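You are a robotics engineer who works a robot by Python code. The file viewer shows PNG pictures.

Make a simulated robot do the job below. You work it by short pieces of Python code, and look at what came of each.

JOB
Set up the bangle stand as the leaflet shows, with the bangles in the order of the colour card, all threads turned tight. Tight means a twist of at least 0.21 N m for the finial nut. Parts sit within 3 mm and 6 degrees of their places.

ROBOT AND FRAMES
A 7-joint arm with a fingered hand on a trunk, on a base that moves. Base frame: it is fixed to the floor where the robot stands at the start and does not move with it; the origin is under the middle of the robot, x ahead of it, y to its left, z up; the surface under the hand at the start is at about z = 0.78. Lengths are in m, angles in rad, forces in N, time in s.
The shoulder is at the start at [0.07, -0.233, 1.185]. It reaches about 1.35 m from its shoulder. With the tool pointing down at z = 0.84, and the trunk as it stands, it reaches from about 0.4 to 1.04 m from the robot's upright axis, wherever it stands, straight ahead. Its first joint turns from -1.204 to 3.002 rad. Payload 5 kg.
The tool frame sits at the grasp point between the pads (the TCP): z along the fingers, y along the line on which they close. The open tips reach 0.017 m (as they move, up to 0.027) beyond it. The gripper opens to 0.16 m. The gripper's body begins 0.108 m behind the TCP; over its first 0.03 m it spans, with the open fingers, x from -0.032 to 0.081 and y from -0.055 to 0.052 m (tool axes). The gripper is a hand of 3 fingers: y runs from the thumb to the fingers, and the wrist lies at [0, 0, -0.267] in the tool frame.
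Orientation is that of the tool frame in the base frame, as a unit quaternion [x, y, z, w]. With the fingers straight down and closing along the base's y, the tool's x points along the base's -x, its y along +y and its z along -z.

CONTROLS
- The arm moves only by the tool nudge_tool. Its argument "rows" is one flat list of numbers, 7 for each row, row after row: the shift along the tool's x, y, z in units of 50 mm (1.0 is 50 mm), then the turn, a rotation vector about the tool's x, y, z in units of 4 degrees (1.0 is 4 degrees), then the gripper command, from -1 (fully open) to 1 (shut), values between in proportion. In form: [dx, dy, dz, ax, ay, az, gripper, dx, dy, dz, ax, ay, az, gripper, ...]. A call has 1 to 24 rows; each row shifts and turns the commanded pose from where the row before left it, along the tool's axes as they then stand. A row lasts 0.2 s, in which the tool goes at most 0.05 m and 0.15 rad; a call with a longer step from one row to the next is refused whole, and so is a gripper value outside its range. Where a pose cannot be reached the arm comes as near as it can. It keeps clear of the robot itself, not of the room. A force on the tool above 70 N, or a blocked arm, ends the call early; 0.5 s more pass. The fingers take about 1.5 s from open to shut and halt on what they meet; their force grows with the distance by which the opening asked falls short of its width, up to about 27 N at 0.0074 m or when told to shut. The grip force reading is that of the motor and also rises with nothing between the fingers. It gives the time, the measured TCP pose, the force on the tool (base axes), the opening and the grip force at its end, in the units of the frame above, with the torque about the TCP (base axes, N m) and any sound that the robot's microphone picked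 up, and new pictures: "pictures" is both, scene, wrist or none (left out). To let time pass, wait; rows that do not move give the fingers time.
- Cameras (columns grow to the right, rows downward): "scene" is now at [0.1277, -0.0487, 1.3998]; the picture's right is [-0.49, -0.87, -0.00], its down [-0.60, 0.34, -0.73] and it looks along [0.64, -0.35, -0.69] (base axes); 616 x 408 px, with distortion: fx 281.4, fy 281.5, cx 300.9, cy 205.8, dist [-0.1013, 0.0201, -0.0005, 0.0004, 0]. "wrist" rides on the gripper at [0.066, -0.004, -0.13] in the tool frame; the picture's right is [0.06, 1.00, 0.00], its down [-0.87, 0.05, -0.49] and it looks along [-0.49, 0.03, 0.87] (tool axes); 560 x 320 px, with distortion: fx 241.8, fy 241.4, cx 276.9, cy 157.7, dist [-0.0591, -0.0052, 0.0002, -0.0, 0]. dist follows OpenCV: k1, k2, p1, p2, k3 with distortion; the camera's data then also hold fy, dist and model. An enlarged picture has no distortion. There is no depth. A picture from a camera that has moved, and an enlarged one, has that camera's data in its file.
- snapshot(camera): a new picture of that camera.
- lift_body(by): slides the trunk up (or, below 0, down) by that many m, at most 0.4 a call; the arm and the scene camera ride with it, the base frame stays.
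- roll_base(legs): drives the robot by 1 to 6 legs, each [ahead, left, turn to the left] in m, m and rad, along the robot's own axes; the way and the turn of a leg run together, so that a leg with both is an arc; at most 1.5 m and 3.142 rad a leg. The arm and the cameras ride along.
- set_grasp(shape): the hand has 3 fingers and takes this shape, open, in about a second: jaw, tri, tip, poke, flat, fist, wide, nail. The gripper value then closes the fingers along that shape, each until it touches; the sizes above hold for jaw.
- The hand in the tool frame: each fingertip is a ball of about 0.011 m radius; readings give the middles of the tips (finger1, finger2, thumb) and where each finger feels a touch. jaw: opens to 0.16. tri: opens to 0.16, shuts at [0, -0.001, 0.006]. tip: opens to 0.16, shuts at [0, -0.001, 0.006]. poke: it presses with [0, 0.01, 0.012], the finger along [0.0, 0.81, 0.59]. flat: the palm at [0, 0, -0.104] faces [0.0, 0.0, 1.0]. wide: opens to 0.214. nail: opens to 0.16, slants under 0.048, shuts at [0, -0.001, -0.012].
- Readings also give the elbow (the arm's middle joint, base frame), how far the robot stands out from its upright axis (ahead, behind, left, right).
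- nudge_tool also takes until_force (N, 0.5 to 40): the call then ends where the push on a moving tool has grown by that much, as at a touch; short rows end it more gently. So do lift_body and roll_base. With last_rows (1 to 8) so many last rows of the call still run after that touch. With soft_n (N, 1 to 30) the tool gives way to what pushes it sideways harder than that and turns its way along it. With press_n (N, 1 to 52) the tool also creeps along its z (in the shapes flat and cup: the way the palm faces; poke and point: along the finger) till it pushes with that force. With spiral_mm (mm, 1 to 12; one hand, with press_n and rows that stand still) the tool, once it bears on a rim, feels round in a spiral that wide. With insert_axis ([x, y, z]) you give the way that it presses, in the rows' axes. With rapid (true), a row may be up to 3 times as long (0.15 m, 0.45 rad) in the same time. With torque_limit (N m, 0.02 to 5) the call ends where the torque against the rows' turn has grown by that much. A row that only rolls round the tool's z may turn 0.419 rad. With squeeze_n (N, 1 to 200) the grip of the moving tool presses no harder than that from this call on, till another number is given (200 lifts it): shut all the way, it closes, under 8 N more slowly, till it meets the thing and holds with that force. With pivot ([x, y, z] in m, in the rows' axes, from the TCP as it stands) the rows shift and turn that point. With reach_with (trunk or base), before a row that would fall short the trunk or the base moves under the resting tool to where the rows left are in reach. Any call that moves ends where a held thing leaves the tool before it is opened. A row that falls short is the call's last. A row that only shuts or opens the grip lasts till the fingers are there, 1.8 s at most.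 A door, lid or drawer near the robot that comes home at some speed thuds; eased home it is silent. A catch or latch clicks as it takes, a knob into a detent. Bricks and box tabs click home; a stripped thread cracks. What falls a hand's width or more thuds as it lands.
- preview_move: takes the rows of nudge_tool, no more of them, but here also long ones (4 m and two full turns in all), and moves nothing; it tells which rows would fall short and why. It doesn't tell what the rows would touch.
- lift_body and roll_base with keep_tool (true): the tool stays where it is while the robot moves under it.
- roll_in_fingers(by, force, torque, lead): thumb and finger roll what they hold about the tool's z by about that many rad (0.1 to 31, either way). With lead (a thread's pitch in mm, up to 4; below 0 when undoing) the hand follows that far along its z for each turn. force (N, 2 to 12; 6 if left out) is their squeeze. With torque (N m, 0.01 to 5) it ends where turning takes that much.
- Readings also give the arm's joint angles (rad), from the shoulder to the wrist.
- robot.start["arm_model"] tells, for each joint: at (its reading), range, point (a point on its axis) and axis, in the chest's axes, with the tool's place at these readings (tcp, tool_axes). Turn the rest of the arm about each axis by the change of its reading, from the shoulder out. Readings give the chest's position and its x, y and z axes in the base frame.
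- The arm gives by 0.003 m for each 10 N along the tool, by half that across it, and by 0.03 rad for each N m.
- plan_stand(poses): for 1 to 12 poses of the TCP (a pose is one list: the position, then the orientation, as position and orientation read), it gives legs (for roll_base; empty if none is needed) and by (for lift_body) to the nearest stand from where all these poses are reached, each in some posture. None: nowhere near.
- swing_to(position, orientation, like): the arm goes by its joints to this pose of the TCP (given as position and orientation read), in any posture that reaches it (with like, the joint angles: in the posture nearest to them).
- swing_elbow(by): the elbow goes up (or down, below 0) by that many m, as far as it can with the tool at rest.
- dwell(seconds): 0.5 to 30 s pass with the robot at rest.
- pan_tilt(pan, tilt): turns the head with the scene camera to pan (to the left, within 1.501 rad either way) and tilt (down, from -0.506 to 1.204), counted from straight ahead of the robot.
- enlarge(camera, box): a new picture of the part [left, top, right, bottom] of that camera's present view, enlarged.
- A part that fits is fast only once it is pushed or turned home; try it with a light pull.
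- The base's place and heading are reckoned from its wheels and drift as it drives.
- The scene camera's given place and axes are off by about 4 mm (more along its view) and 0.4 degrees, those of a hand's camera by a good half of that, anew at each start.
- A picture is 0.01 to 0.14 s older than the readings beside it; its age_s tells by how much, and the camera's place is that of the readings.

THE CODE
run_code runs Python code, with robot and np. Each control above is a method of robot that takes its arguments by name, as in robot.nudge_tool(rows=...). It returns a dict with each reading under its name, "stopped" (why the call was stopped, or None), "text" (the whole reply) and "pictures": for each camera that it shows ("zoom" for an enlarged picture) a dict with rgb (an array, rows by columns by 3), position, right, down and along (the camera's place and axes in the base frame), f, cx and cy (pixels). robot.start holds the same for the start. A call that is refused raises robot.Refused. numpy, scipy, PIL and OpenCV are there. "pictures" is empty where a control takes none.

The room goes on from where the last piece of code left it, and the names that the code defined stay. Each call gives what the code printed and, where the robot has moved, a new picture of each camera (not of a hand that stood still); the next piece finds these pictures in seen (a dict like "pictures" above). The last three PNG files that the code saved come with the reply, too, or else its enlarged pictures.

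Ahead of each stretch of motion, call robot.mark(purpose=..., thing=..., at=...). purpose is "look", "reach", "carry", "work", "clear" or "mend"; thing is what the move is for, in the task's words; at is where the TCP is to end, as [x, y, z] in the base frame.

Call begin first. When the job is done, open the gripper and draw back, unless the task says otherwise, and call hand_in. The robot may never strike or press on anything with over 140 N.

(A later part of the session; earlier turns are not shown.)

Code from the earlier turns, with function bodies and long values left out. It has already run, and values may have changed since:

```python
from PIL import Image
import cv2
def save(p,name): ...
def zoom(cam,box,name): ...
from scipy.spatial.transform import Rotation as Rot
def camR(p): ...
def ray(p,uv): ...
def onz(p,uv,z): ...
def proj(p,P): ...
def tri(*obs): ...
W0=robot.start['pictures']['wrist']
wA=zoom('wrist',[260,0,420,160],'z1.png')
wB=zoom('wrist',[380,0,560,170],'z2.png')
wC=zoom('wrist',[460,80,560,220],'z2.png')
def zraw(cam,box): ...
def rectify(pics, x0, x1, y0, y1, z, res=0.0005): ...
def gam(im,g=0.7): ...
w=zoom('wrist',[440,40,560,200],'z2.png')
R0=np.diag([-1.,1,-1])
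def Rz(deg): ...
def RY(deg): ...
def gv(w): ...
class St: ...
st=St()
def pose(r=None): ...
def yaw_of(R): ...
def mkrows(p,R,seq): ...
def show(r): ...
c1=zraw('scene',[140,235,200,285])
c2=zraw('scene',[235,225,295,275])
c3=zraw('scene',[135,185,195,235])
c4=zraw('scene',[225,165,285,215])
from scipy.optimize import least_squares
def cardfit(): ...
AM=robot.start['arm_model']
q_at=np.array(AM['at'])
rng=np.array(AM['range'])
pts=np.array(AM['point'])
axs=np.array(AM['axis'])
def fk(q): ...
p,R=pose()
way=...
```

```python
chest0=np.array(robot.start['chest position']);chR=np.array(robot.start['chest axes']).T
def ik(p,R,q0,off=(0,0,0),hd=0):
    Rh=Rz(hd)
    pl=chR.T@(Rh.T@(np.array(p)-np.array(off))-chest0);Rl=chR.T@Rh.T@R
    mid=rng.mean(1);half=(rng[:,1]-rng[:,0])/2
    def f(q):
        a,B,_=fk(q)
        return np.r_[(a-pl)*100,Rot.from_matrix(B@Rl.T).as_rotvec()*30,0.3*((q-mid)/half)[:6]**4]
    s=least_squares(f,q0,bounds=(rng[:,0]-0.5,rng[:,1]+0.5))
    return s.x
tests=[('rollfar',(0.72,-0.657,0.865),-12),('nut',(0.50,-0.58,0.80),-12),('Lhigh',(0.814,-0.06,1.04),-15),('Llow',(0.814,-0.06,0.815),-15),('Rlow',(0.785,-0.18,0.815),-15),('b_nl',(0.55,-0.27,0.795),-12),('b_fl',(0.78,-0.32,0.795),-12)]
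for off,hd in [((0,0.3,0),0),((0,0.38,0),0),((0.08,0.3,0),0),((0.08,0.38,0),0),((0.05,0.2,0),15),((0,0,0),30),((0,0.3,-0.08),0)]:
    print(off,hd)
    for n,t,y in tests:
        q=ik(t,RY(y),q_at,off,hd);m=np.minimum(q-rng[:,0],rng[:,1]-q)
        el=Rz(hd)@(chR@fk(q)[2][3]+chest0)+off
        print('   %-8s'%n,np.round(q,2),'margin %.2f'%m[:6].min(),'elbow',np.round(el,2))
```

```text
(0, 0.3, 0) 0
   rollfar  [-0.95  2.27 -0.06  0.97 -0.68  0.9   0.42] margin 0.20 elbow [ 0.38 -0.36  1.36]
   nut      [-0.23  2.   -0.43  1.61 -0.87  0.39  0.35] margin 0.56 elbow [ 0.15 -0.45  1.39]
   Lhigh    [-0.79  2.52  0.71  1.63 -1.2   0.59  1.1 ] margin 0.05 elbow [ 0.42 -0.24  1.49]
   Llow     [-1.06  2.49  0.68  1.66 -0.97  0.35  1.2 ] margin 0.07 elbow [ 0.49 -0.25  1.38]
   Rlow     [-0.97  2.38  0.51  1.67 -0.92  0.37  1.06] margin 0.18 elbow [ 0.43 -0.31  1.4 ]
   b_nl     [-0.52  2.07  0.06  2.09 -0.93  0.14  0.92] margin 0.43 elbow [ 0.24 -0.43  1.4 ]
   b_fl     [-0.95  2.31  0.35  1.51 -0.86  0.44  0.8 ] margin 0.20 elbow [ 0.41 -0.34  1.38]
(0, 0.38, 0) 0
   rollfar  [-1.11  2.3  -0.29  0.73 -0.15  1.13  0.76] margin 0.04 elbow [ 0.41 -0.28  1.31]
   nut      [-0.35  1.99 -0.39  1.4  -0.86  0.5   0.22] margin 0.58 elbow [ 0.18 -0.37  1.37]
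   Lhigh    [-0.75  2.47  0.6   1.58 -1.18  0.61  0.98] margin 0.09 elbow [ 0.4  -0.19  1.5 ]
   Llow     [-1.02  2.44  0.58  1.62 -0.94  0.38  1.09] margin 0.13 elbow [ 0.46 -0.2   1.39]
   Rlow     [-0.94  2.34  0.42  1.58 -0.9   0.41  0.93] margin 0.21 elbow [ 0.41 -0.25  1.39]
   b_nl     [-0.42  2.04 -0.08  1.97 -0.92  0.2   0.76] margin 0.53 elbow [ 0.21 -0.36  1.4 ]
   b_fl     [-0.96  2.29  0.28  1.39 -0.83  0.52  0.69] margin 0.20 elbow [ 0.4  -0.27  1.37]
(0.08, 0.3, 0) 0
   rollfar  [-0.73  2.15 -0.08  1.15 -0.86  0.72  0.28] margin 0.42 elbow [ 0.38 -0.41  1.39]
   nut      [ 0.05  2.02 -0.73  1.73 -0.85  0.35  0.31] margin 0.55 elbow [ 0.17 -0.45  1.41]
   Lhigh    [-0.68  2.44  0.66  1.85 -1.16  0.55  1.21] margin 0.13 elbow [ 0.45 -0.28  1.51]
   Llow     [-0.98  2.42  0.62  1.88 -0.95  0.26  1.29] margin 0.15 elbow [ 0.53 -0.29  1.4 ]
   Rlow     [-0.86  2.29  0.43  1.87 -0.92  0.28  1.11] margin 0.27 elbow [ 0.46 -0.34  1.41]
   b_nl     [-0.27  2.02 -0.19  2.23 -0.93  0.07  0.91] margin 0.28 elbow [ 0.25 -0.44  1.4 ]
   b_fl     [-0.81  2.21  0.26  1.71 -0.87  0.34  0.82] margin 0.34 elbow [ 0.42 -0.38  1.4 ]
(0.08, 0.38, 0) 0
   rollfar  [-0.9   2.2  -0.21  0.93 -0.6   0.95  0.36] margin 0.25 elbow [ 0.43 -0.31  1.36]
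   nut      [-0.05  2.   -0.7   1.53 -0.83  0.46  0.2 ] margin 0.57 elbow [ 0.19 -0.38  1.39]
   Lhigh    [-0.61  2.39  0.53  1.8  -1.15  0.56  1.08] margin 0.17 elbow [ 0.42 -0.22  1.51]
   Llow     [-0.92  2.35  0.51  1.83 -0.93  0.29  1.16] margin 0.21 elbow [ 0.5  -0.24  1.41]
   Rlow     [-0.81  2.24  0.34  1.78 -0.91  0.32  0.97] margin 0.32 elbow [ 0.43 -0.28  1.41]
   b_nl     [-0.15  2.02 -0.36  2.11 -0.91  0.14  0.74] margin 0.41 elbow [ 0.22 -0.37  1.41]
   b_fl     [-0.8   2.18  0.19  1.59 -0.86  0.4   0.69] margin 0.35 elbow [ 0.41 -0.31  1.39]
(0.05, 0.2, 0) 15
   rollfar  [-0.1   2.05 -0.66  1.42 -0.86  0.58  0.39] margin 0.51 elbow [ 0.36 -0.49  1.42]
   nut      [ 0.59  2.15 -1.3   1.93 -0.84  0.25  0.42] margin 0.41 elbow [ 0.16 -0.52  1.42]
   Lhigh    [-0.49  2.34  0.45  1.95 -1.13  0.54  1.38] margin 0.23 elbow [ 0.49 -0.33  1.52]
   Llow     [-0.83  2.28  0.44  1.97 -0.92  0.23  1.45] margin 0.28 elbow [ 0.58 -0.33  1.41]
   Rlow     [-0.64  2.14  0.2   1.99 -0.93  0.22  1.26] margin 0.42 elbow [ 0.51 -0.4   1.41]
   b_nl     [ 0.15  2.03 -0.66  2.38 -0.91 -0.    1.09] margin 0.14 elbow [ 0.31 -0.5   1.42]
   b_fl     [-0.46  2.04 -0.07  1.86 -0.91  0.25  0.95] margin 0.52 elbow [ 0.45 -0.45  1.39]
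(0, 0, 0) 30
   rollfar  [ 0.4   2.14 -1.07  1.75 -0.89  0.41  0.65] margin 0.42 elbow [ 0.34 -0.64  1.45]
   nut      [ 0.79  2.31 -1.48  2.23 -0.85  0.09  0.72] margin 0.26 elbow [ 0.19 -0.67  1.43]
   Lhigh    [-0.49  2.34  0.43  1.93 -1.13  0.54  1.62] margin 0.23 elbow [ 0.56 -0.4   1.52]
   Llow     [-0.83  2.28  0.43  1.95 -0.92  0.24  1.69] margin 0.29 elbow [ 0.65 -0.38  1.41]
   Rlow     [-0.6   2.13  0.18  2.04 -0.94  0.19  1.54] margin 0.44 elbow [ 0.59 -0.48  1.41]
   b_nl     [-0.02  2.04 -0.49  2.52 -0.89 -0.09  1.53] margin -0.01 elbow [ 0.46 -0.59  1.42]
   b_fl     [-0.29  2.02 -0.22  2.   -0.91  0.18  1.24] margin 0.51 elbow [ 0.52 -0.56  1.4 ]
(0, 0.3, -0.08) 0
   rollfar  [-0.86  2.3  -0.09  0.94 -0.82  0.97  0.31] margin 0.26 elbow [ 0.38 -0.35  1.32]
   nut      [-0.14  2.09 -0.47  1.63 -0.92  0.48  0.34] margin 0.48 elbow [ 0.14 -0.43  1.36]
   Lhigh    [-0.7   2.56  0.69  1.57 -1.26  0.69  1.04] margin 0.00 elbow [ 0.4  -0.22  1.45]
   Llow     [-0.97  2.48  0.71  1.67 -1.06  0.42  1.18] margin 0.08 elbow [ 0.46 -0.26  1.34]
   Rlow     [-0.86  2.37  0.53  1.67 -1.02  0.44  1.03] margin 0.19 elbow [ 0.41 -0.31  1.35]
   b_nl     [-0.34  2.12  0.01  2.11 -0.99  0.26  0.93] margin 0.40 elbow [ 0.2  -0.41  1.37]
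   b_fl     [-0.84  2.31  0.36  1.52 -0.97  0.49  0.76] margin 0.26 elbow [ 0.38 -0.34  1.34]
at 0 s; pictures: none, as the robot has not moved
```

```python
robot.mark(purpose='look',thing='floor to the left, before the side step',at=[0.667,-0.692,1.036])
r=robot.pan_tilt(pan=1.4,tilt=1.15);st.r=r
P=r['pictures']['scene']
im=gam(P['rgb'],0.6).copy()
for a in np.linspace(-0.5,3.3,30):
    uv=proj(P,(0.03+0.34*np.cos(a),0.26+0.34*np.sin(a),0.0));cv2.circle(im,(int(uv[0]),int(uv[1])),2,(255,0,0),-1)
Image.fromarray(im).save('z1.png')
```

```text
at 2 s; pictures: scene, wrist, z1.png
```

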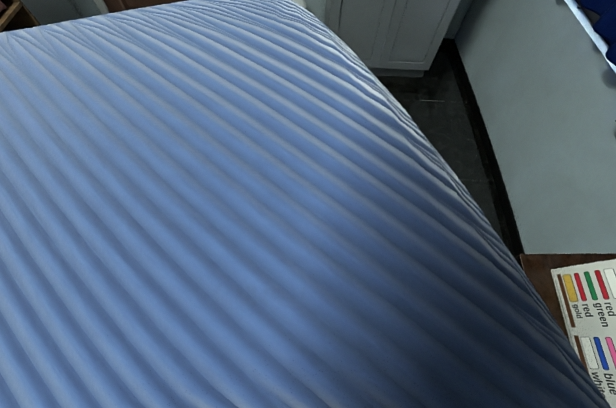

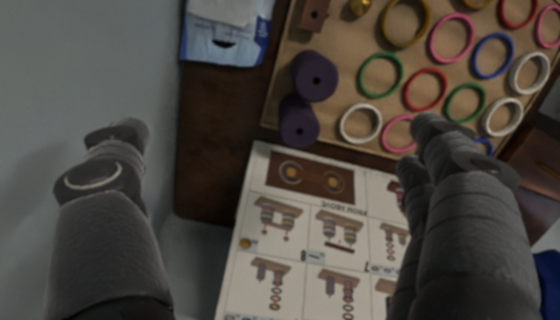

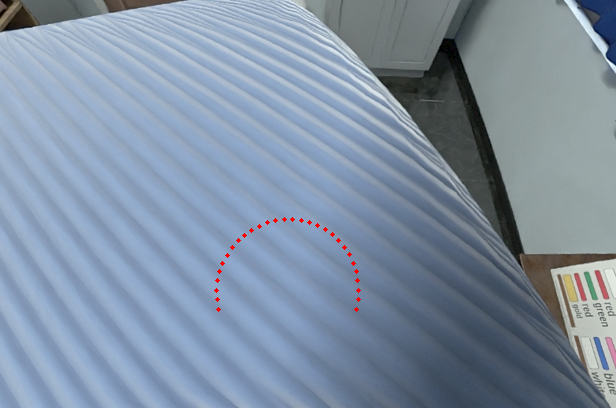

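```python
robot.mark(purpose='reach',thing='first roll (stance that also reaches the stand)',at=[0.667,-0.692,1.036])
r=robot.pan_tilt(pan=-0.95,tilt=0.68)
r=robot.roll_base(legs=[[0.06,0.255,0.2]],keep_tool=True);st.r=r
print(r['text'])
```

```text
time: 10.6
position: [0.6564, -0.7039, 1.0359]
orientation: [0.006, 1.0, 0.0, 0.001]
ft_force: [-0.6, -0.3, 0.3]
ft_torque: [0.01, -0.02, 0.0]
opening: 0.1601
grasp_force: 0.1
shape: jaw
fingertips: [[0.0151, 0.0897, 0.0062], [-0.0147, 0.0898, 0.0054], [0.0002, -0.0922, 0.0049]]
joint angles: [-0.143, 2.182, -0.586, 1.196, -1.072, 0.822, -0.103]
elbow: [0.3074, -0.4099, 1.483]
trunk travel left (down, up): [-0.575, 0.365]
robot x, y, heading: [0.0382, 0.2609, 0.182]
stands out: [0.516, 0.28, 0.28, 1.164]
chest position: [0.0416, 0.2509, 1.1854]
chest axes: [[0.9832, 0.1824, -0.0022], [-0.1823, 0.9832, 0.0072], [0.0035, -0.0067, 1.0]]
head pan, tilt: [-0.948, 0.681]
at 11 s; pictures: scene, wrist
```

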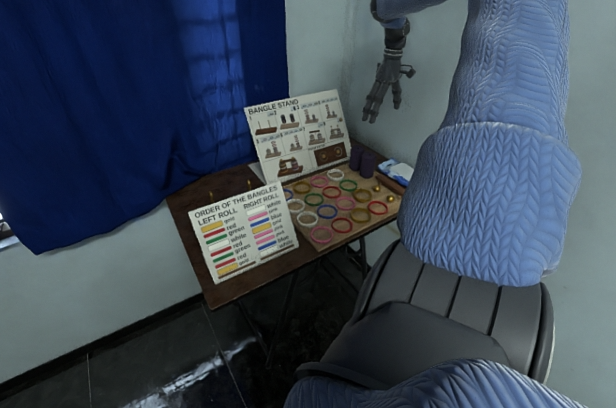

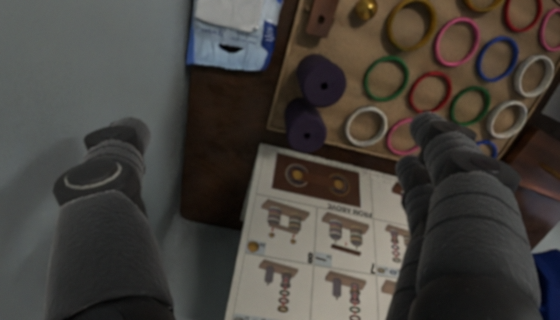

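```python
LOG={}
def zat(cam,P,half=None,full=None,scale=6):
    full=full or robot.snapshot(camera=cam)['pictures'][cam]
    u,v=proj(full,P);h,w=full['rgb'].shape[:2]
    hw=w/scale/2;hh=h/scale/2
    u=np.clip(u,hw,w-hw);v=np.clip(v,hh,h-hh)
    return zraw(cam,[u-hw,v-hh,u+hw,v+hh])
def blob(p,uv,rad,dark=True):
    im=np.asarray(p['rgb']).astype(float).sum(2);u,v=map(int,uv)
    sub=cv2.GaussianBlur(im[v-rad:v+rad+1,u-rad:u+rad+1],(0,0),1.0)
    bg=np.median(np.r_[sub[0],sub[-1],sub[:,0],sub[:,-1]]);lo=sub.min()
    m=(sub<(bg+lo)/2).astype(np.uint8)
    n,lab,stats,cen=cv2.connectedComponentsWithStats(m)
    k=lab[np.unravel_index(sub.argmin(),sub.shape)]
    return cen[k]+[u-rad,v-rad],2*np.sqrt(stats[k,4]/np.pi)
w1=zraw('wrist',[265,50,405,160]);save(w1,'z1.png')
s1=zraw('scene',[195,165,285,215]);save(s1,'z2.png')
s2=zraw('scene',[330,135,410,205]);save(s2,'z3.png')
WZ1=[zraw('wrist',[x,y,x+110,y+63]) for x in (255,350,450) for y in (0,50,100)]
SZ1=[zraw('scene',[x,y,x+100,y+66]) for x in (265,325) for y in (140,190)]
print(proj(w1,[(0.6574,-0.6451,0.879),(0.7226,-0.658,0.879)]))
```

```text
[[249.6803 118.5899]
 [201.4969 257.5733]]
at 11 s; pictures: z1.png, z2.png, z3.png
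```

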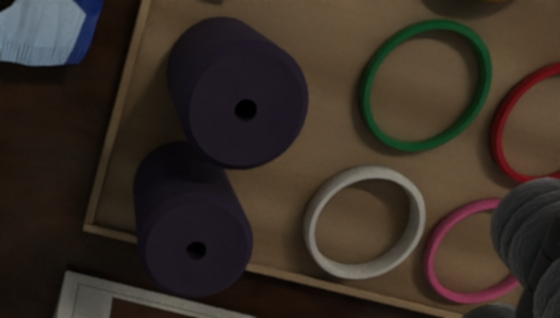

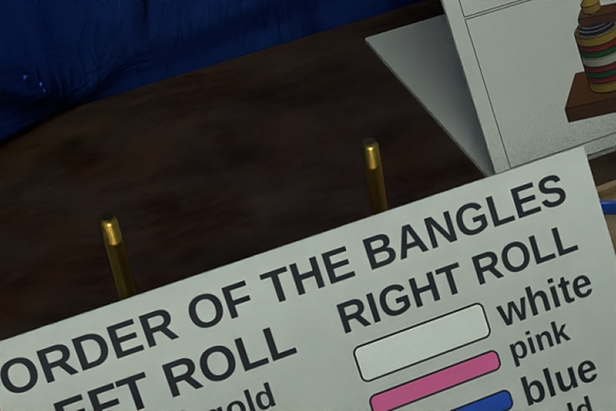

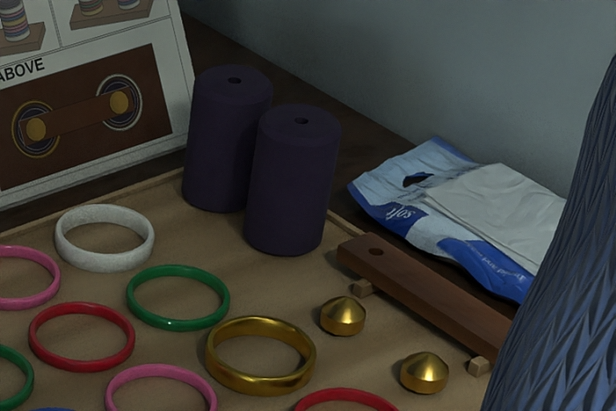

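```python
def plan(wps,start=None,vmax=0.045,amax=0.33,vend=0.12,wmax=7.8):
    """wps: list of (pos,yaw,width,blend). Returns list of (pos,R,w). Vertical tool throughout."""
    p,R=pose() if start is None else (np.array(start[0]),RY(start[1]))
    y0=st.yaw if start is None else start[1]
    S=[np.r_[p,y0,st.w]]+[np.r_[w[0],w[1],w[2]] for w in wps];B=[0]+[w[3] if len(w)>3 else 0 for w in wps]
    D=[S[0]]
    for i in range(1,len(S)):
        if i<len(S)-1 and B[i]>0:
            l0=np.linalg.norm((S[i]-S[i-1])[:3]);l1=np.linalg.norm((S[i+1]-S[i])[:3])
            f0=min(B[i]/max(l0,1e-6),1.0 if i==1 else 0.5);f1=min(B[i]/max(l1,1e-6),1.0 if i==len(S)-2 else 0.5)
            a=S[i]+(S[i-1]-S[i])*f0;b=S[i]+(S[i+1]-S[i])*f1
            for t in np.linspace(0,1,25): D.append((1-t)**2*a+2*t*(1-t)*S[i]+t*t*b)
        else: D.append(S[i])
    D=np.array(D)
    ds=np.maximum(np.linalg.norm(np.diff(D[:,:3],axis=0),axis=1)/vmax,np.abs(np.diff(D[:,3]))/wmax)+1e-9
    s=np.r_[0,np.cumsum(ds)];L=s[-1]
    ss=np.linspace(0,L,400);v=np.minimum(1,np.minimum(np.sqrt(0.15**2+2*amax*ss),np.sqrt(vend**2+2*amax*0.6*(L-ss))))
    t=np.r_[0,np.cumsum(np.diff(ss)/(0.5*(v[1:]+v[:-1])))]
    n=max(1,int(np.ceil(t[-1])))
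    sk=np.interp(np.linspace(0,t[-1],n+1)[1:],t,ss)
    Q=np.array([np.interp(sk,s,D[:,k]) for k in range(5)]).T
    return [(q[:3],RY(q[3]),q[4]) for q in Q],Q
st.yaw=yaw_of(pose()[1])
def run(seq,**kw):
    for i in range(0,len(seq),24):
        p,R=pose()
        r=robot.nudge_tool(rows=mkrows(p,R,seq[i:i+24]),**kw);st.r=r
        y=yaw_of(pose()[1]);st.yaw=y+360*np.round((getattr(st,'yawhint',st.yaw)-y)/360)
        if r['stopped']: break
    st.w=seq[-1][2]
    return r
def go(wps,check=True,pk={},**kw):
    seq,Q=plan(wps,**pk)
    if check:
        p,R=pose();k=max(1,int(np.ceil(len(seq)/24)))
        t=robot.preview_move(rows=mkrows(p,R,(seq[::-1][::k])[::-1]))['text'].split('\n')[0]
        if 'every row' not in t: raise Exception(t)
    st.yawhint=Q[-1,3]
    r=run(seq,**kw);print(len(seq),'rows; err',pose()[0]-Q[-1,:3],end=' ');show(r)
    return r
a,da=blob(w1,(245,109),22);b,db=blob(w1,(196,250),22)
rn=onz(w1,a,0.879);rf=onz(w1,b,0.879);print(rn,rf,da,db)
print('tri',tri((w1,a),(s2,(301,121))),tri((w1,b),(s2,(234,80))))
LOG['rn']=[(w1,a)];LOG['rf']=[(w1,b)]
robot.mark(purpose='reach',thing='first roll',at=[rn[0],rn[1],0.866])
r=go([((rn[0],rn[1],0.95),-12,0.085,0.04),((rn[0],rn[1],0.915),-12,0.078)])
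print(r['fingertips'],r['joint angles'])
```

```text
[ 0.6536 -0.6475  0.879 ] [ 0.7185 -0.6608  0.879 ] 21.11004122822376 17.371176474327626
tri (array([ 0.6558, -0.6464,  0.878 ]), array([0.0021, 0.0021])) (array([ 0.7211, -0.6599,  0.878 ]), array([0.0021, 0.0021]))
7 rows; err [-0.002   0.0013  0.0037] t 13.0 p [ 0.6516 -0.6462  0.9187] yaw -11.8 z-axis [ 0.0004  0.004  -1.    ] F [0.5, 0.0, 0.1] T [-0.06, -0.03, 0.02] open 0.0778 gf 0.1 stopped None
[[0.015, 0.0493, 0.0053], [-0.0161, 0.0491, 0.0065], [0.0001, -0.0505, 0.0049]] [-0.002, 2.046, -0.581, 1.398, -1.068, 0.56, 0.222]
at 13 s; pictures: scene, wrist
```

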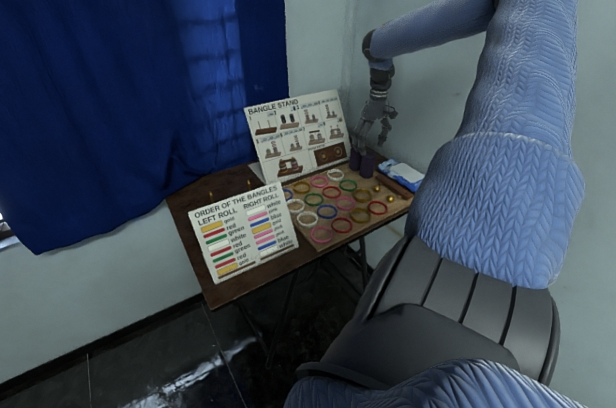

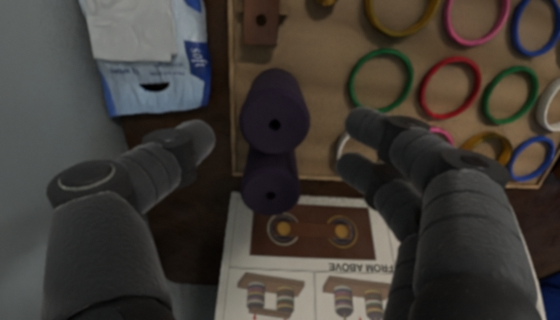

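```python
r=robot.snapshot(camera='wrist');print(r['text']);Wf=r['pictures']['wrist']
w2=zraw('wrist',[180,60,390,220]);
im=gam(w2['rgb']).copy()
p,R=pose()
for t in st.r['fingertips']:
    P=p+R@np.array(t);uv=proj(w2,P);d=(P-w2['position'])@w2['along']
    cv2.circle(im,(int(round(uv[0])),int(round(uv[1]))),int(round(0.011*w2['f']/d)),(255,0,0),1)
Image.fromarray(cv2.resize(im,None,fx=2,fy=2,interpolation=cv2.INTER_CUBIC)).save('z1.png')
a,da=blob(w2,proj(w2,rn),22);b,db=blob(w2,proj(w2,rf),22)
LOG['rn'].append((w2,a));LOG['rf'].append((w2,b))
print(tri(*LOG['rn']),tri(*LOG['rf']),onz(w2,a,0.878),onz(w2,b,0.878),da/w2['f']*((rn-w2['position'])@w2['along']))
s3=zat('scene',p+[0,0,0.03],scale=4);Image.fromarray(cv2.resize(gam(s3['rgb']),None,fx=2,fy=2,interpolation=cv2.INTER_CUBIC)).save('z2.png')
WZ2=[zraw('wrist',[x,y,x+110,y+63]) for x in (215,320,420,450) for y in (0,55,110)]
```

```text
taken
(array([ 0.6537, -0.6473,  0.8765]), array([0.0005, 0.0005])) (array([ 0.7195, -0.6606,  0.876 ]), array([0.0004, 0.0004])) [ 0.6527 -0.6475  0.878 ] [ 0.7176 -0.6606  0.878 ] 0.008144408513065275
at 13 s; pictures: z1.png, z2.png
```

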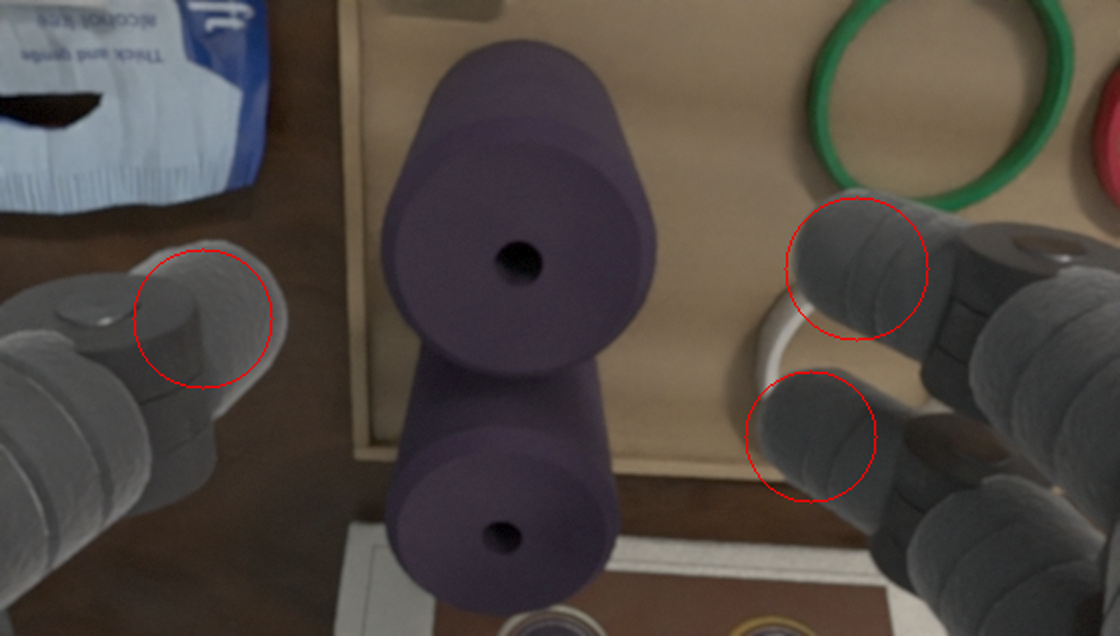

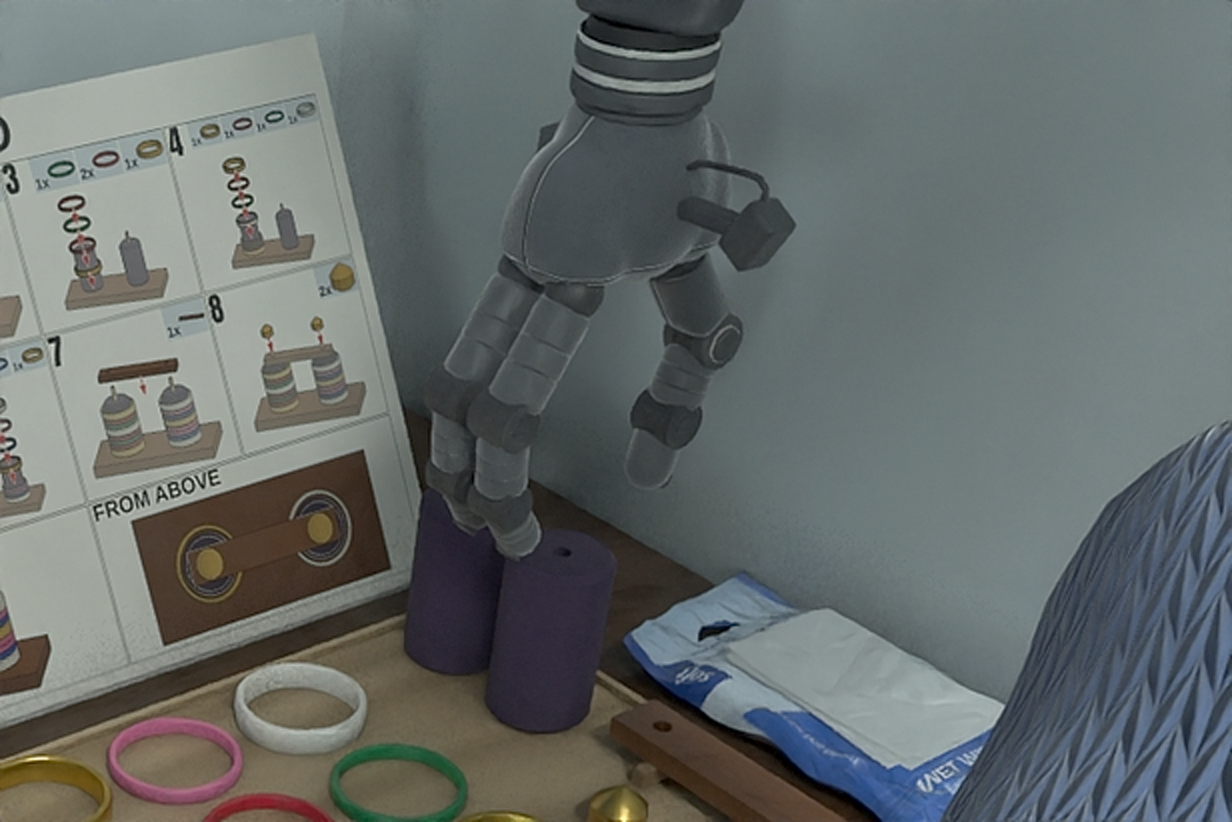

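```python
p,R=pose()
p0,R00=pose(robot.start)
camT=R00.T@(W0['position']-p0);camRT=R00.T@camR(W0)
print(camT,R.T@(Wf['position']-p),Wf['position'],seen['wrist']['position'])
for n,o1,o2 in [('f DIP',(w2,(524,121.5)),(s3,(257,258))),('f PIP',(Wf,(466,158)),(s3,(260,216))),('t IP',(w2,(47.5,155)),(s3,(340,213))),('t MP',(Wf,(85,177)),(s3,(362,172)))]:
    X,res=tri(o1,o2);print(n,R.T@(X-p),res)
print('roll dia',np.linalg.norm(onz(w2,(191,124),0.873)-onz(w2,(327.5,124),0.873)))
a=rectify(WZ1,0.52,0.86,-0.72,-0.24,0.79);b=rectify(WZ2,0.52,0.86,-0.72,-0.24,0.79)
Image.fromarray(gam(a)).save('z1.png');Image.fromarray(gam(b)).save('z2.png')
```

```text
[ 0.0661 -0.0031 -0.132 ] [ 0.0657 -0.0039 -0.1277] [ 0.5864 -0.6371  1.0464] [ 0.5864 -0.6371  1.0464]
f DIP [ 0.0245  0.0682 -0.0112] [0.0018 0.0018]
f PIP [ 0.0246  0.0718 -0.0525] [0.0029 0.0029]
t IP [ 0.0091 -0.0535 -0.0188] [0.0037 0.0037]
t MP [ 0.0129 -0.0669 -0.0597] [0.003 0.003]
roll dia 0.05336189884930758
at 13 s; pictures: z1.png, z2.png
```

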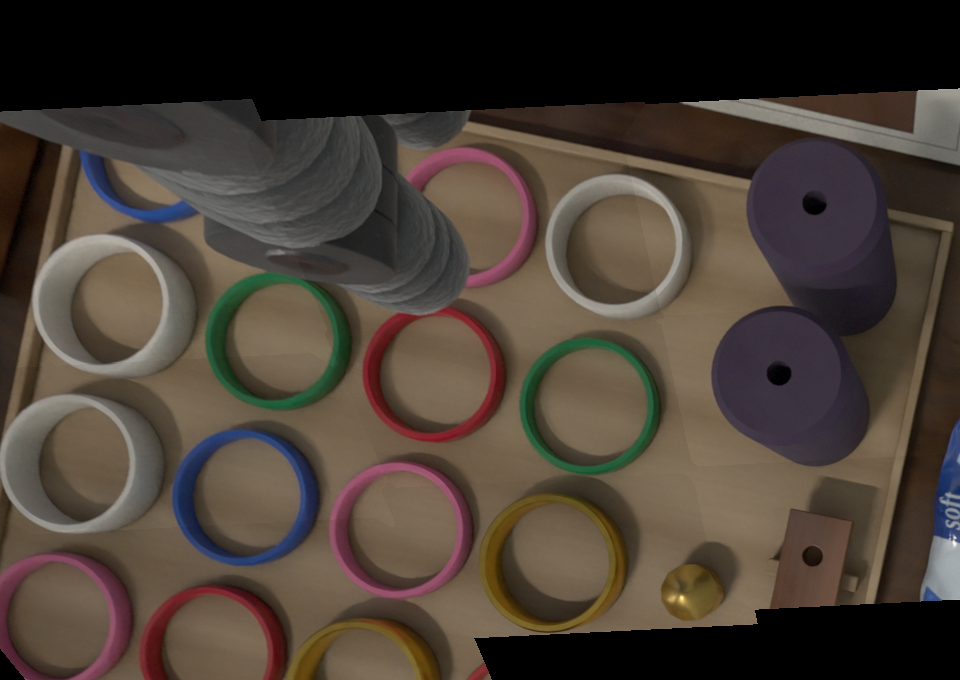

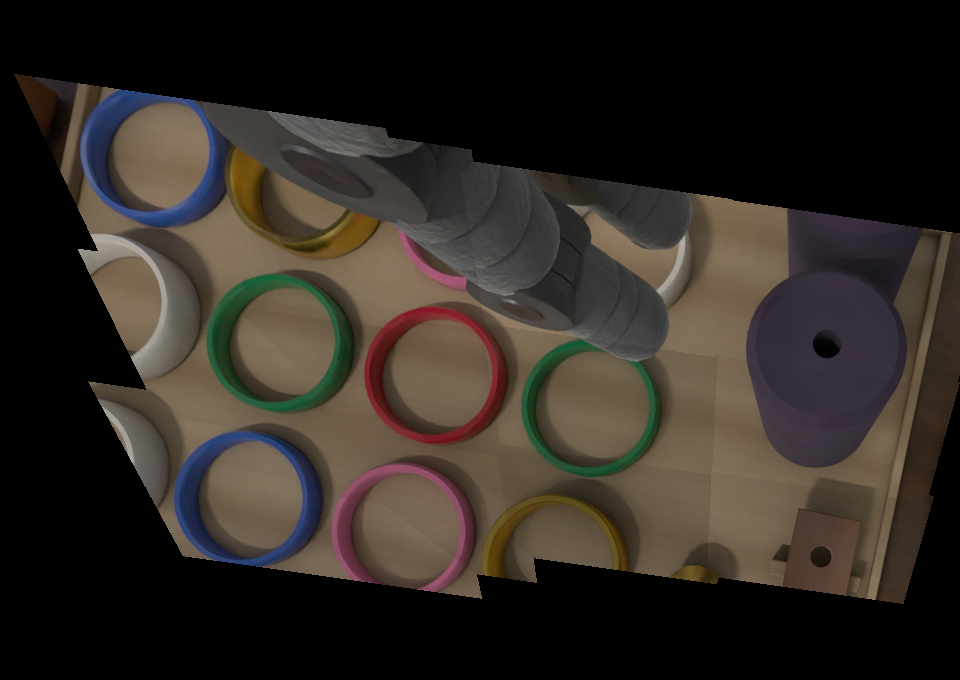

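```python
cR=np.array([[0.06,1,0],[-0.87,0.05,-0.49],[-0.49,0.03,0.87]]).T
for nm,W,pr,qr in [('start',W0,robot.start['position'],robot.start['orientation']),('base',w1,[0.6564,-0.7039,1.0359],[0.006,1.0,0.0,0.001]),('now',Wf,st.r['position'],st.r['orientation'])]:
    Rr=Rot.from_quat(qr).as_matrix()
    print(nm,'camT',Rr.T@(W['position']-np.array(pr)),'camR',Rot.from_matrix(Rr.T@camR(W)).as_rotvec(),'tcp from cam',W['position']-Rr@[0.066,-0.004,-0.13],'read',pr)
print('commanded shift',np.array([rn[0],rn[1],0.915])-[0.6564,-0.7039,1.0359])
print(st.r['text'])
```

```text
start camT [ 0.0661 -0.0031 -0.132 ] camR [-0.4129 -0.3879  1.4712] tcp from cam [ 0.6671 -0.6911  1.0381] read [0.6672, -0.692, 1.0361]
base camT [ 0.0657 -0.0032 -0.1316] camR [-0.4106 -0.388   1.4731] tcp from cam [ 0.6567 -0.7031  1.0375] read [0.6564, -0.7039, 1.0359]
now camT [ 0.0657 -0.0039 -0.1277] camR [-0.4131 -0.3882  1.4705] tcp from cam [ 0.6519 -0.6462  0.9164] read [0.6516, -0.6462, 0.9187]
commanded shift [-0.0028  0.0564 -0.1209]
time: 13.0
position: [0.6516, -0.6462, 0.9187]
orientation: [0.103, 0.995, 0.002, 0.0]
ft_force: [0.5, 0.0, 0.1]
ft_torque: [-0.06, -0.03, 0.02]
opening: 0.0778
grasp_force: 0.1
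shape: jaw
fingertips: [[0.015, 0.0493, 0.0053], [-0.0161, 0.0491, 0.0065], [0.0001, -0.0505, 0.0049]]
joint angles: [-0.002, 2.046, -0.581, 1.398, -1.068, 0.56, 0.222]
elbow: [0.2736, -0.4516, 1.4255]
joints allow a turn about the tool's z of: [2.967, -4.538]
trunk travel left (down, up): [-0.575, 0.365]
robot x, y, heading: [0.0382, 0.2607, 0.182]
stands out: [0.506, 0.28, 0.28, 1.091]
chest position: [0.0411, 0.2508, 1.1855]
chest axes: [[0.9832, 0.1823, -0.0018], [-0.1823, 0.9832, 0.007], [0.0031, -0.0066, 1.0]]
head pan, tilt: [-0.948, 0.681]
at 13 s; pictures: none, as the robot has not moved
```

```python
CAL=[]
for W,pr,qr in [(W0,robot.start['position'],robot.start['orientation']),(w1,[0.6564,-0.7039,1.0359],[0.006,1.0,0.0,0.001]),(Wf,st.r['position'],st.r['orientation'])]:
    Rr=Rot.from_quat(qr).as_matrix();CAL.append((Rr.T@(W['position']-np.array(pr)),Rot.from_matrix(Rr.T@camR(W)).as_rotvec()))
def recal():
    global camT,camRT
    camT=np.mean([c[0] for c in CAL],0);camRT=Rot.from_rotvec(np.mean([c[1] for c in CAL],0)).as_matrix()
recal()
def campose(W):
    U,_,Vt=np.linalg.svd(camR(W)@camRT.T);R=U@Vt
    return np.array(W['position'])-R@camT,R
st.W=Wf
_pose_read=pose
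def pose(r=None):
    if r is not None: return np.array(r['position'],float),Rot.from_quat(r['orientation']).as_matrix()
    return campose(st.W)
def upd(r):
    st.r=r;st.W=robot.snapshot(camera='wrist')['pictures']['wrist']
    pr,Rr=pose(r);CAL.append((Rr.T@(st.W['position']-pr),Rot.from_matrix(Rr.T@camR(st.W)).as_rotvec()));recal()
    y=yaw_of(pose()[1]);st.yaw=y+360*np.round((getattr(st,'yawhint',st.yaw)-y)/360)
def show(r):
    p,R=pose()
    print('t %.1f'%r['time'],'p',p,'yaw %.1f'%st.yaw,'z',R[:2,2],'F',r['ft_force'],'T',r['ft_torque'],'open',r['opening'],'gf',r['grasp_force'],'stop',r['stopped'],{k:v for k,v in r.items() if 'sound' in k or 'touch' in k or 'mean' in k})
def run(seq,**kw):
    for i in range(0,len(seq),24):
        p,R=pose()
        r=robot.nudge_tool(rows=mkrows(p,R,seq[i:i+24]),**kw);upd(r)
        if r['stopped']: break
    st.w=seq[-1][2]
    return r
def grip(w,n=1,**kw):
    r=robot.nudge_tool(rows=[0,0,0,0,0,0,gv(w)]*n,**kw);upd(r);st.w=w;show(r);return r
rn=tri(*LOG['rn'])[0];rf=tri(*LOG['rf'])[0]
r=go([((rn[0],rn[1],0.89),-12,0.078,0.01),((rn[0],rn[1],0.861),-12,0.078)],pk=dict(vmax=0.025))
r=grip(0,squeeze_n=18)
print(r['text'])
```

```text
6 rows; err [-0.0001 -0.0008  0.0015] t 14.7 p [ 0.6536 -0.648   0.8625] yaw -12.1 z [-0.0035 -0.0042] F [-0.6, 0.2, 0.2] T [-0.01, 0.02, -0.05] open 0.0778 gf 0.1 stop None {}
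t 16.6 p [ 0.6534 -0.6473  0.8622] yaw -12.2 z [-0.003  -0.0033] F [1.0, 0.4, 0.5] T [0.0, 0.01, -0.03] open 0.0451 gf 17.8 stop None {'mean force': [0.28, -0.11, -0.28], 'touch': [[0.013, 0.021, 0.0058], [-0.0125, 0.023, 0.006], [-0.0014, -0.0295, 0.0056]]}
time: 16.6
position: [0.6548, -0.6469, 0.8629]
orientation: [0.105, 0.994, -0.002, -0.001]
ft_force: [1.0, 0.4, 0.5]
mean force: [0.28, -0.11, -0.28]
ft_torque: [0.0, 0.01, -0.03]
opening: 0.0451
grasp_force: 17.8
shape: jaw
fingertips: [[0.0155, 0.0293, 0.0062], [-0.0155, 0.0288, 0.0056], [0.0004, -0.0382, 0.0053]]
touch: [[0.013, 0.021, 0.0058], [-0.0125, 0.023, 0.006], [-0.0014, -0.0295, 0.0056]]
joint angles: [-0.026, 1.983, -0.579, 1.396, -1.035, 0.497, 0.244]
elbow: [0.2799, -0.4677, 1.3897]
joints allow a turn about the tool's z of: [2.967, -4.538]
trunk travel left (down, up): [-0.575, 0.365]
robot x, y, heading: [0.0382, 0.2607, 0.182]
stands out: [0.508, 0.28, 0.28, 1.087]
chest position: [0.0414, 0.2505, 1.1854]
chest axes: [[0.9832, 0.1823, -0.002], [-0.1823, 0.9832, 0.0073], [0.0033, -0.0068, 1.0]]
head pan, tilt: [-0.948, 0.681]
at 17 s; pictures: scene, wrist
```

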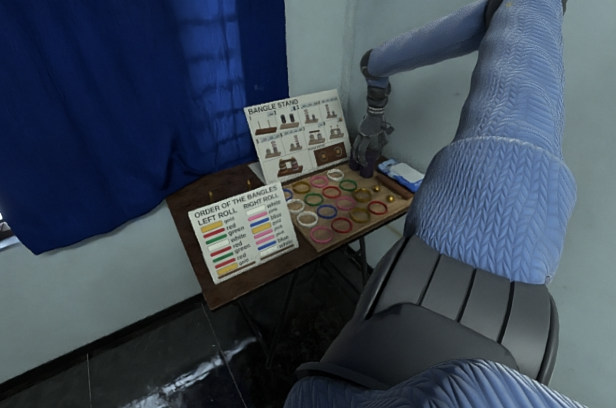

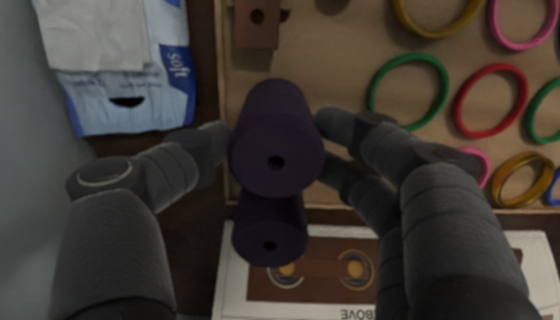

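```python
def circ(c,r,n=np.array([0,0,1.]),N=90):
    n=np.array(n,float);n/=np.linalg.norm(n);a=np.cross(n,[0,1,0.01]);a/=np.linalg.norm(a);b=np.cross(n,a)
    t=np.linspace(0,2*np.pi,N,endpoint=False)
    return np.array(c)+r*(np.outer(np.cos(t),a)+np.outer(np.sin(t),b))
def overlay(p,curves,name,k=2,g=0.6,col=(255,0,0)):
    im=cv2.resize(gam(p['rgb'],g),None,fx=k,fy=k,interpolation=cv2.INTER_CUBIC)
    for C in curves:
        for u,v in np.atleast_2d(proj(p,C)):
            if abs(u)<5000 and abs(v)<5000: cv2.circle(im,(int(round((u+0.5)*k-0.5)),int(round((v+0.5)*k-0.5))),1,col,-1)
    Image.fromarray(im).save(name)
w3=zraw('wrist',[165,70,385,205])
a,da=blob(w3,proj(w3,rn),26)
p,R=pose()
X=onz(w3,a,rn[2]);print(X,rn,R.T@(X-p),da)
overlay(w3,[circ(X,0.004,N=20),circ(X-[0,0,0.003],0.026),circ([rn[0],rn[1],0.789],0.026)],'z1.png')
```

```text
[ 0.6549 -0.6473  0.8765] [ 0.6537 -0.6473  0.8765] [-0.0014  0.0003 -0.0143] 31.875463238965796
at 17 s; pictures: z1.png
```

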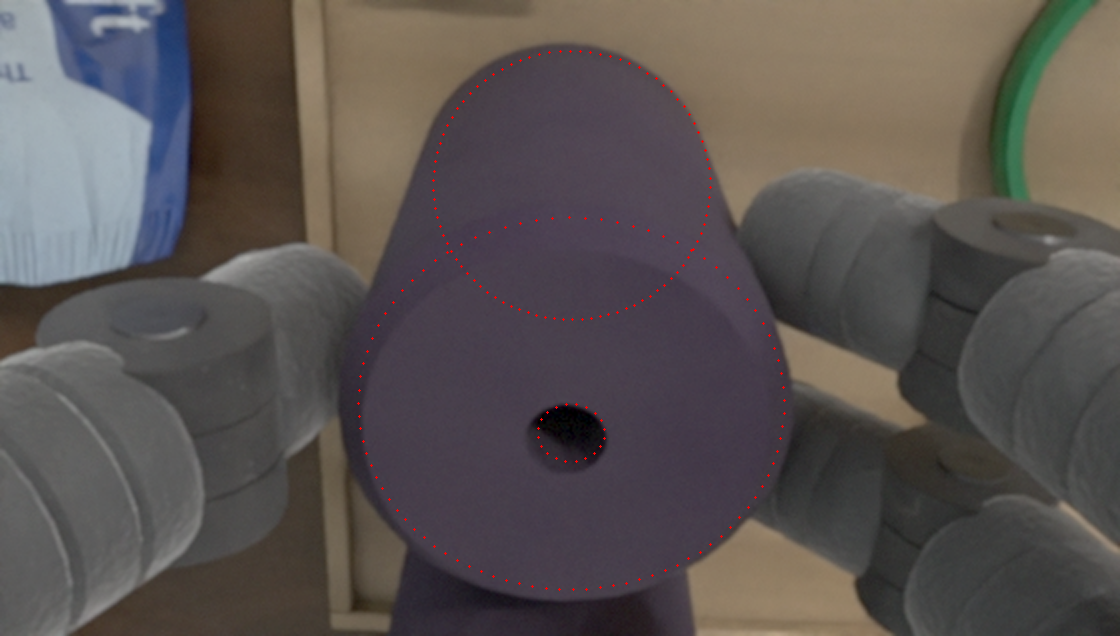

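```python
print(onz(s1,(109,221),0.9197),onz(s1,(371,143),0.9197))
rodR=np.array([0.782,-0.182,0.918]);rodL=np.array([0.811,-0.066,0.918])
U=np.array([np.cos(np.radians(-14)),np.sin(np.radians(-14)),0]);V=np.array([-U[1],U[0],0])
pg,Rg=pose();w3g=w3
A=rodR+0.02*U-0.075*V;A[2]=1.025
robot.mark(purpose='carry',thing='first roll onto the left rod',at=[rodL[0],rodL[1],0.875])
r=go([((pg[0],pg[1],0.93),-12,0,0.03),((pg[0]+0.01,pg[1]+0.04,1.025),-12,0,0.10),(A,-14,0)])
w4=zraw('wrist',[165,70,385,205]);p,R=pose()
w5=zraw('wrist',[300,20,560,170])
Image.fromarray(cv2.resize(gam(w5['rgb'],0.6),None,fx=2,fy=2,interpolation=cv2.INTER_CUBIC)).save('z2.png')
T=lambda C:((C-pg)@Rg)@R.T+p
overlay(w4,[T(circ(X,0.004,N=20)),T(circ(X-[0,0,0.003],0.026)),T(circ([rn[0],rn[1],0.789],0.026))],'z1.png')
print(proj(w5,[rodR,rodL])*2)
```

```text
[ 0.8114 -0.0636  0.9197] [ 0.7819 -0.1802  0.9197]
15 rows; err [0.0006 0.0011 0.0006] t 20.1 p [ 0.7838 -0.2585  1.0256] yaw -14.3 z [ 0.0009 -0.0062] F [0.2, 0.6, -1.2] T [0.04, 0.01, -0.02] open 0.045 gf 17.8 stop None {'touch': [[0.0128, 0.0213, 0.006], [-0.0133, 0.022, 0.0059], [-0.0023, -0.0289, 0.0047]]}
[[192.3047 323.1111]
 [615.0823 348.8974]]
at 20 s; pictures: scene, wrist, z2.png, z1.png
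```

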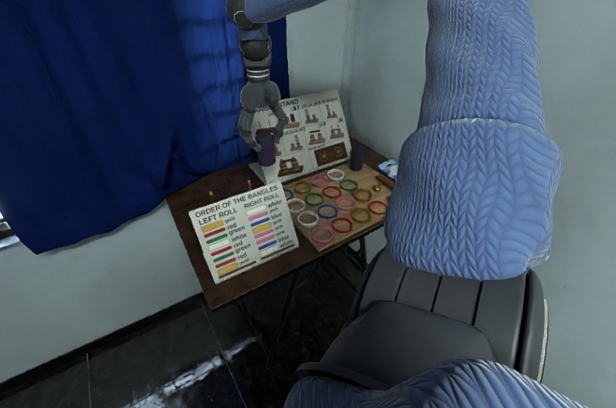

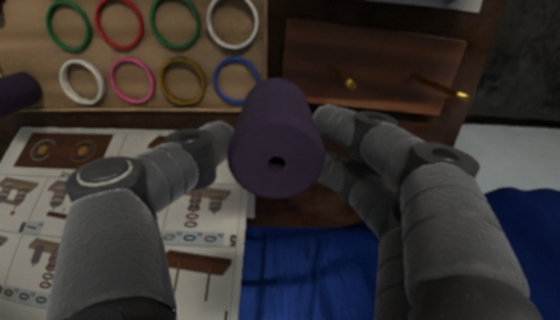

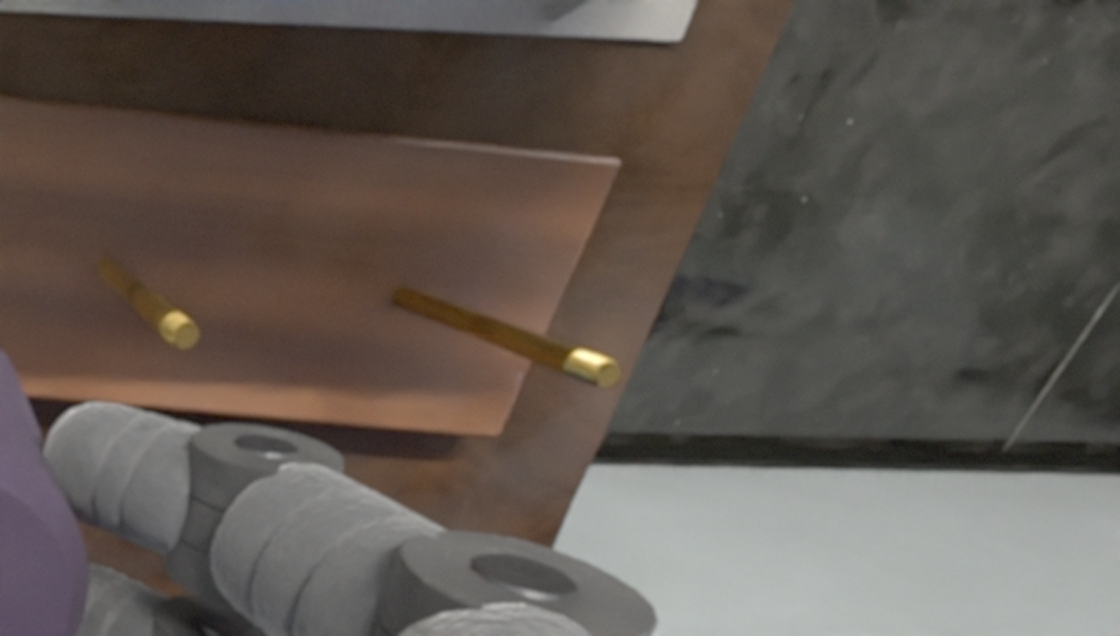

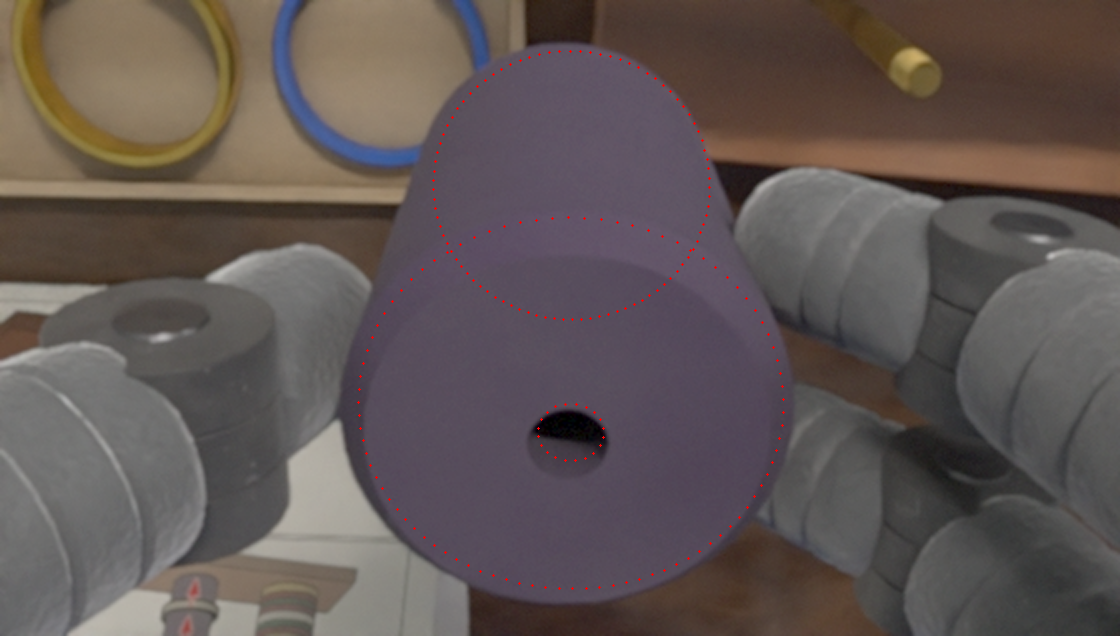

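```python
def big(p,k=2,g=0.6): return cv2.resize(gam(p['rgb'],g),None,fx=k,fy=k,interpolation=cv2.INTER_CUBIC)
WA=st.W
a1=zat('wrist',rodR-[0,0,0.03],full=WA);a2=zat('wrist',rodL-[0,0,0.04],full=WA)
Image.fromarray(np.vstack([big(a1),big(a2)])).save('z1.png')
WZ3=[zraw('wrist',[x,y,x+110,y+63]) for x in (0,80,170) for y in (0,55)]
sr=zat('scene',(rodR+rodL)/2+[0,0,0.01]);Image.fromarray(big(sr)).save('z2.png')
```

```text
at 20 s; pictures: z1.png, z2.png
```

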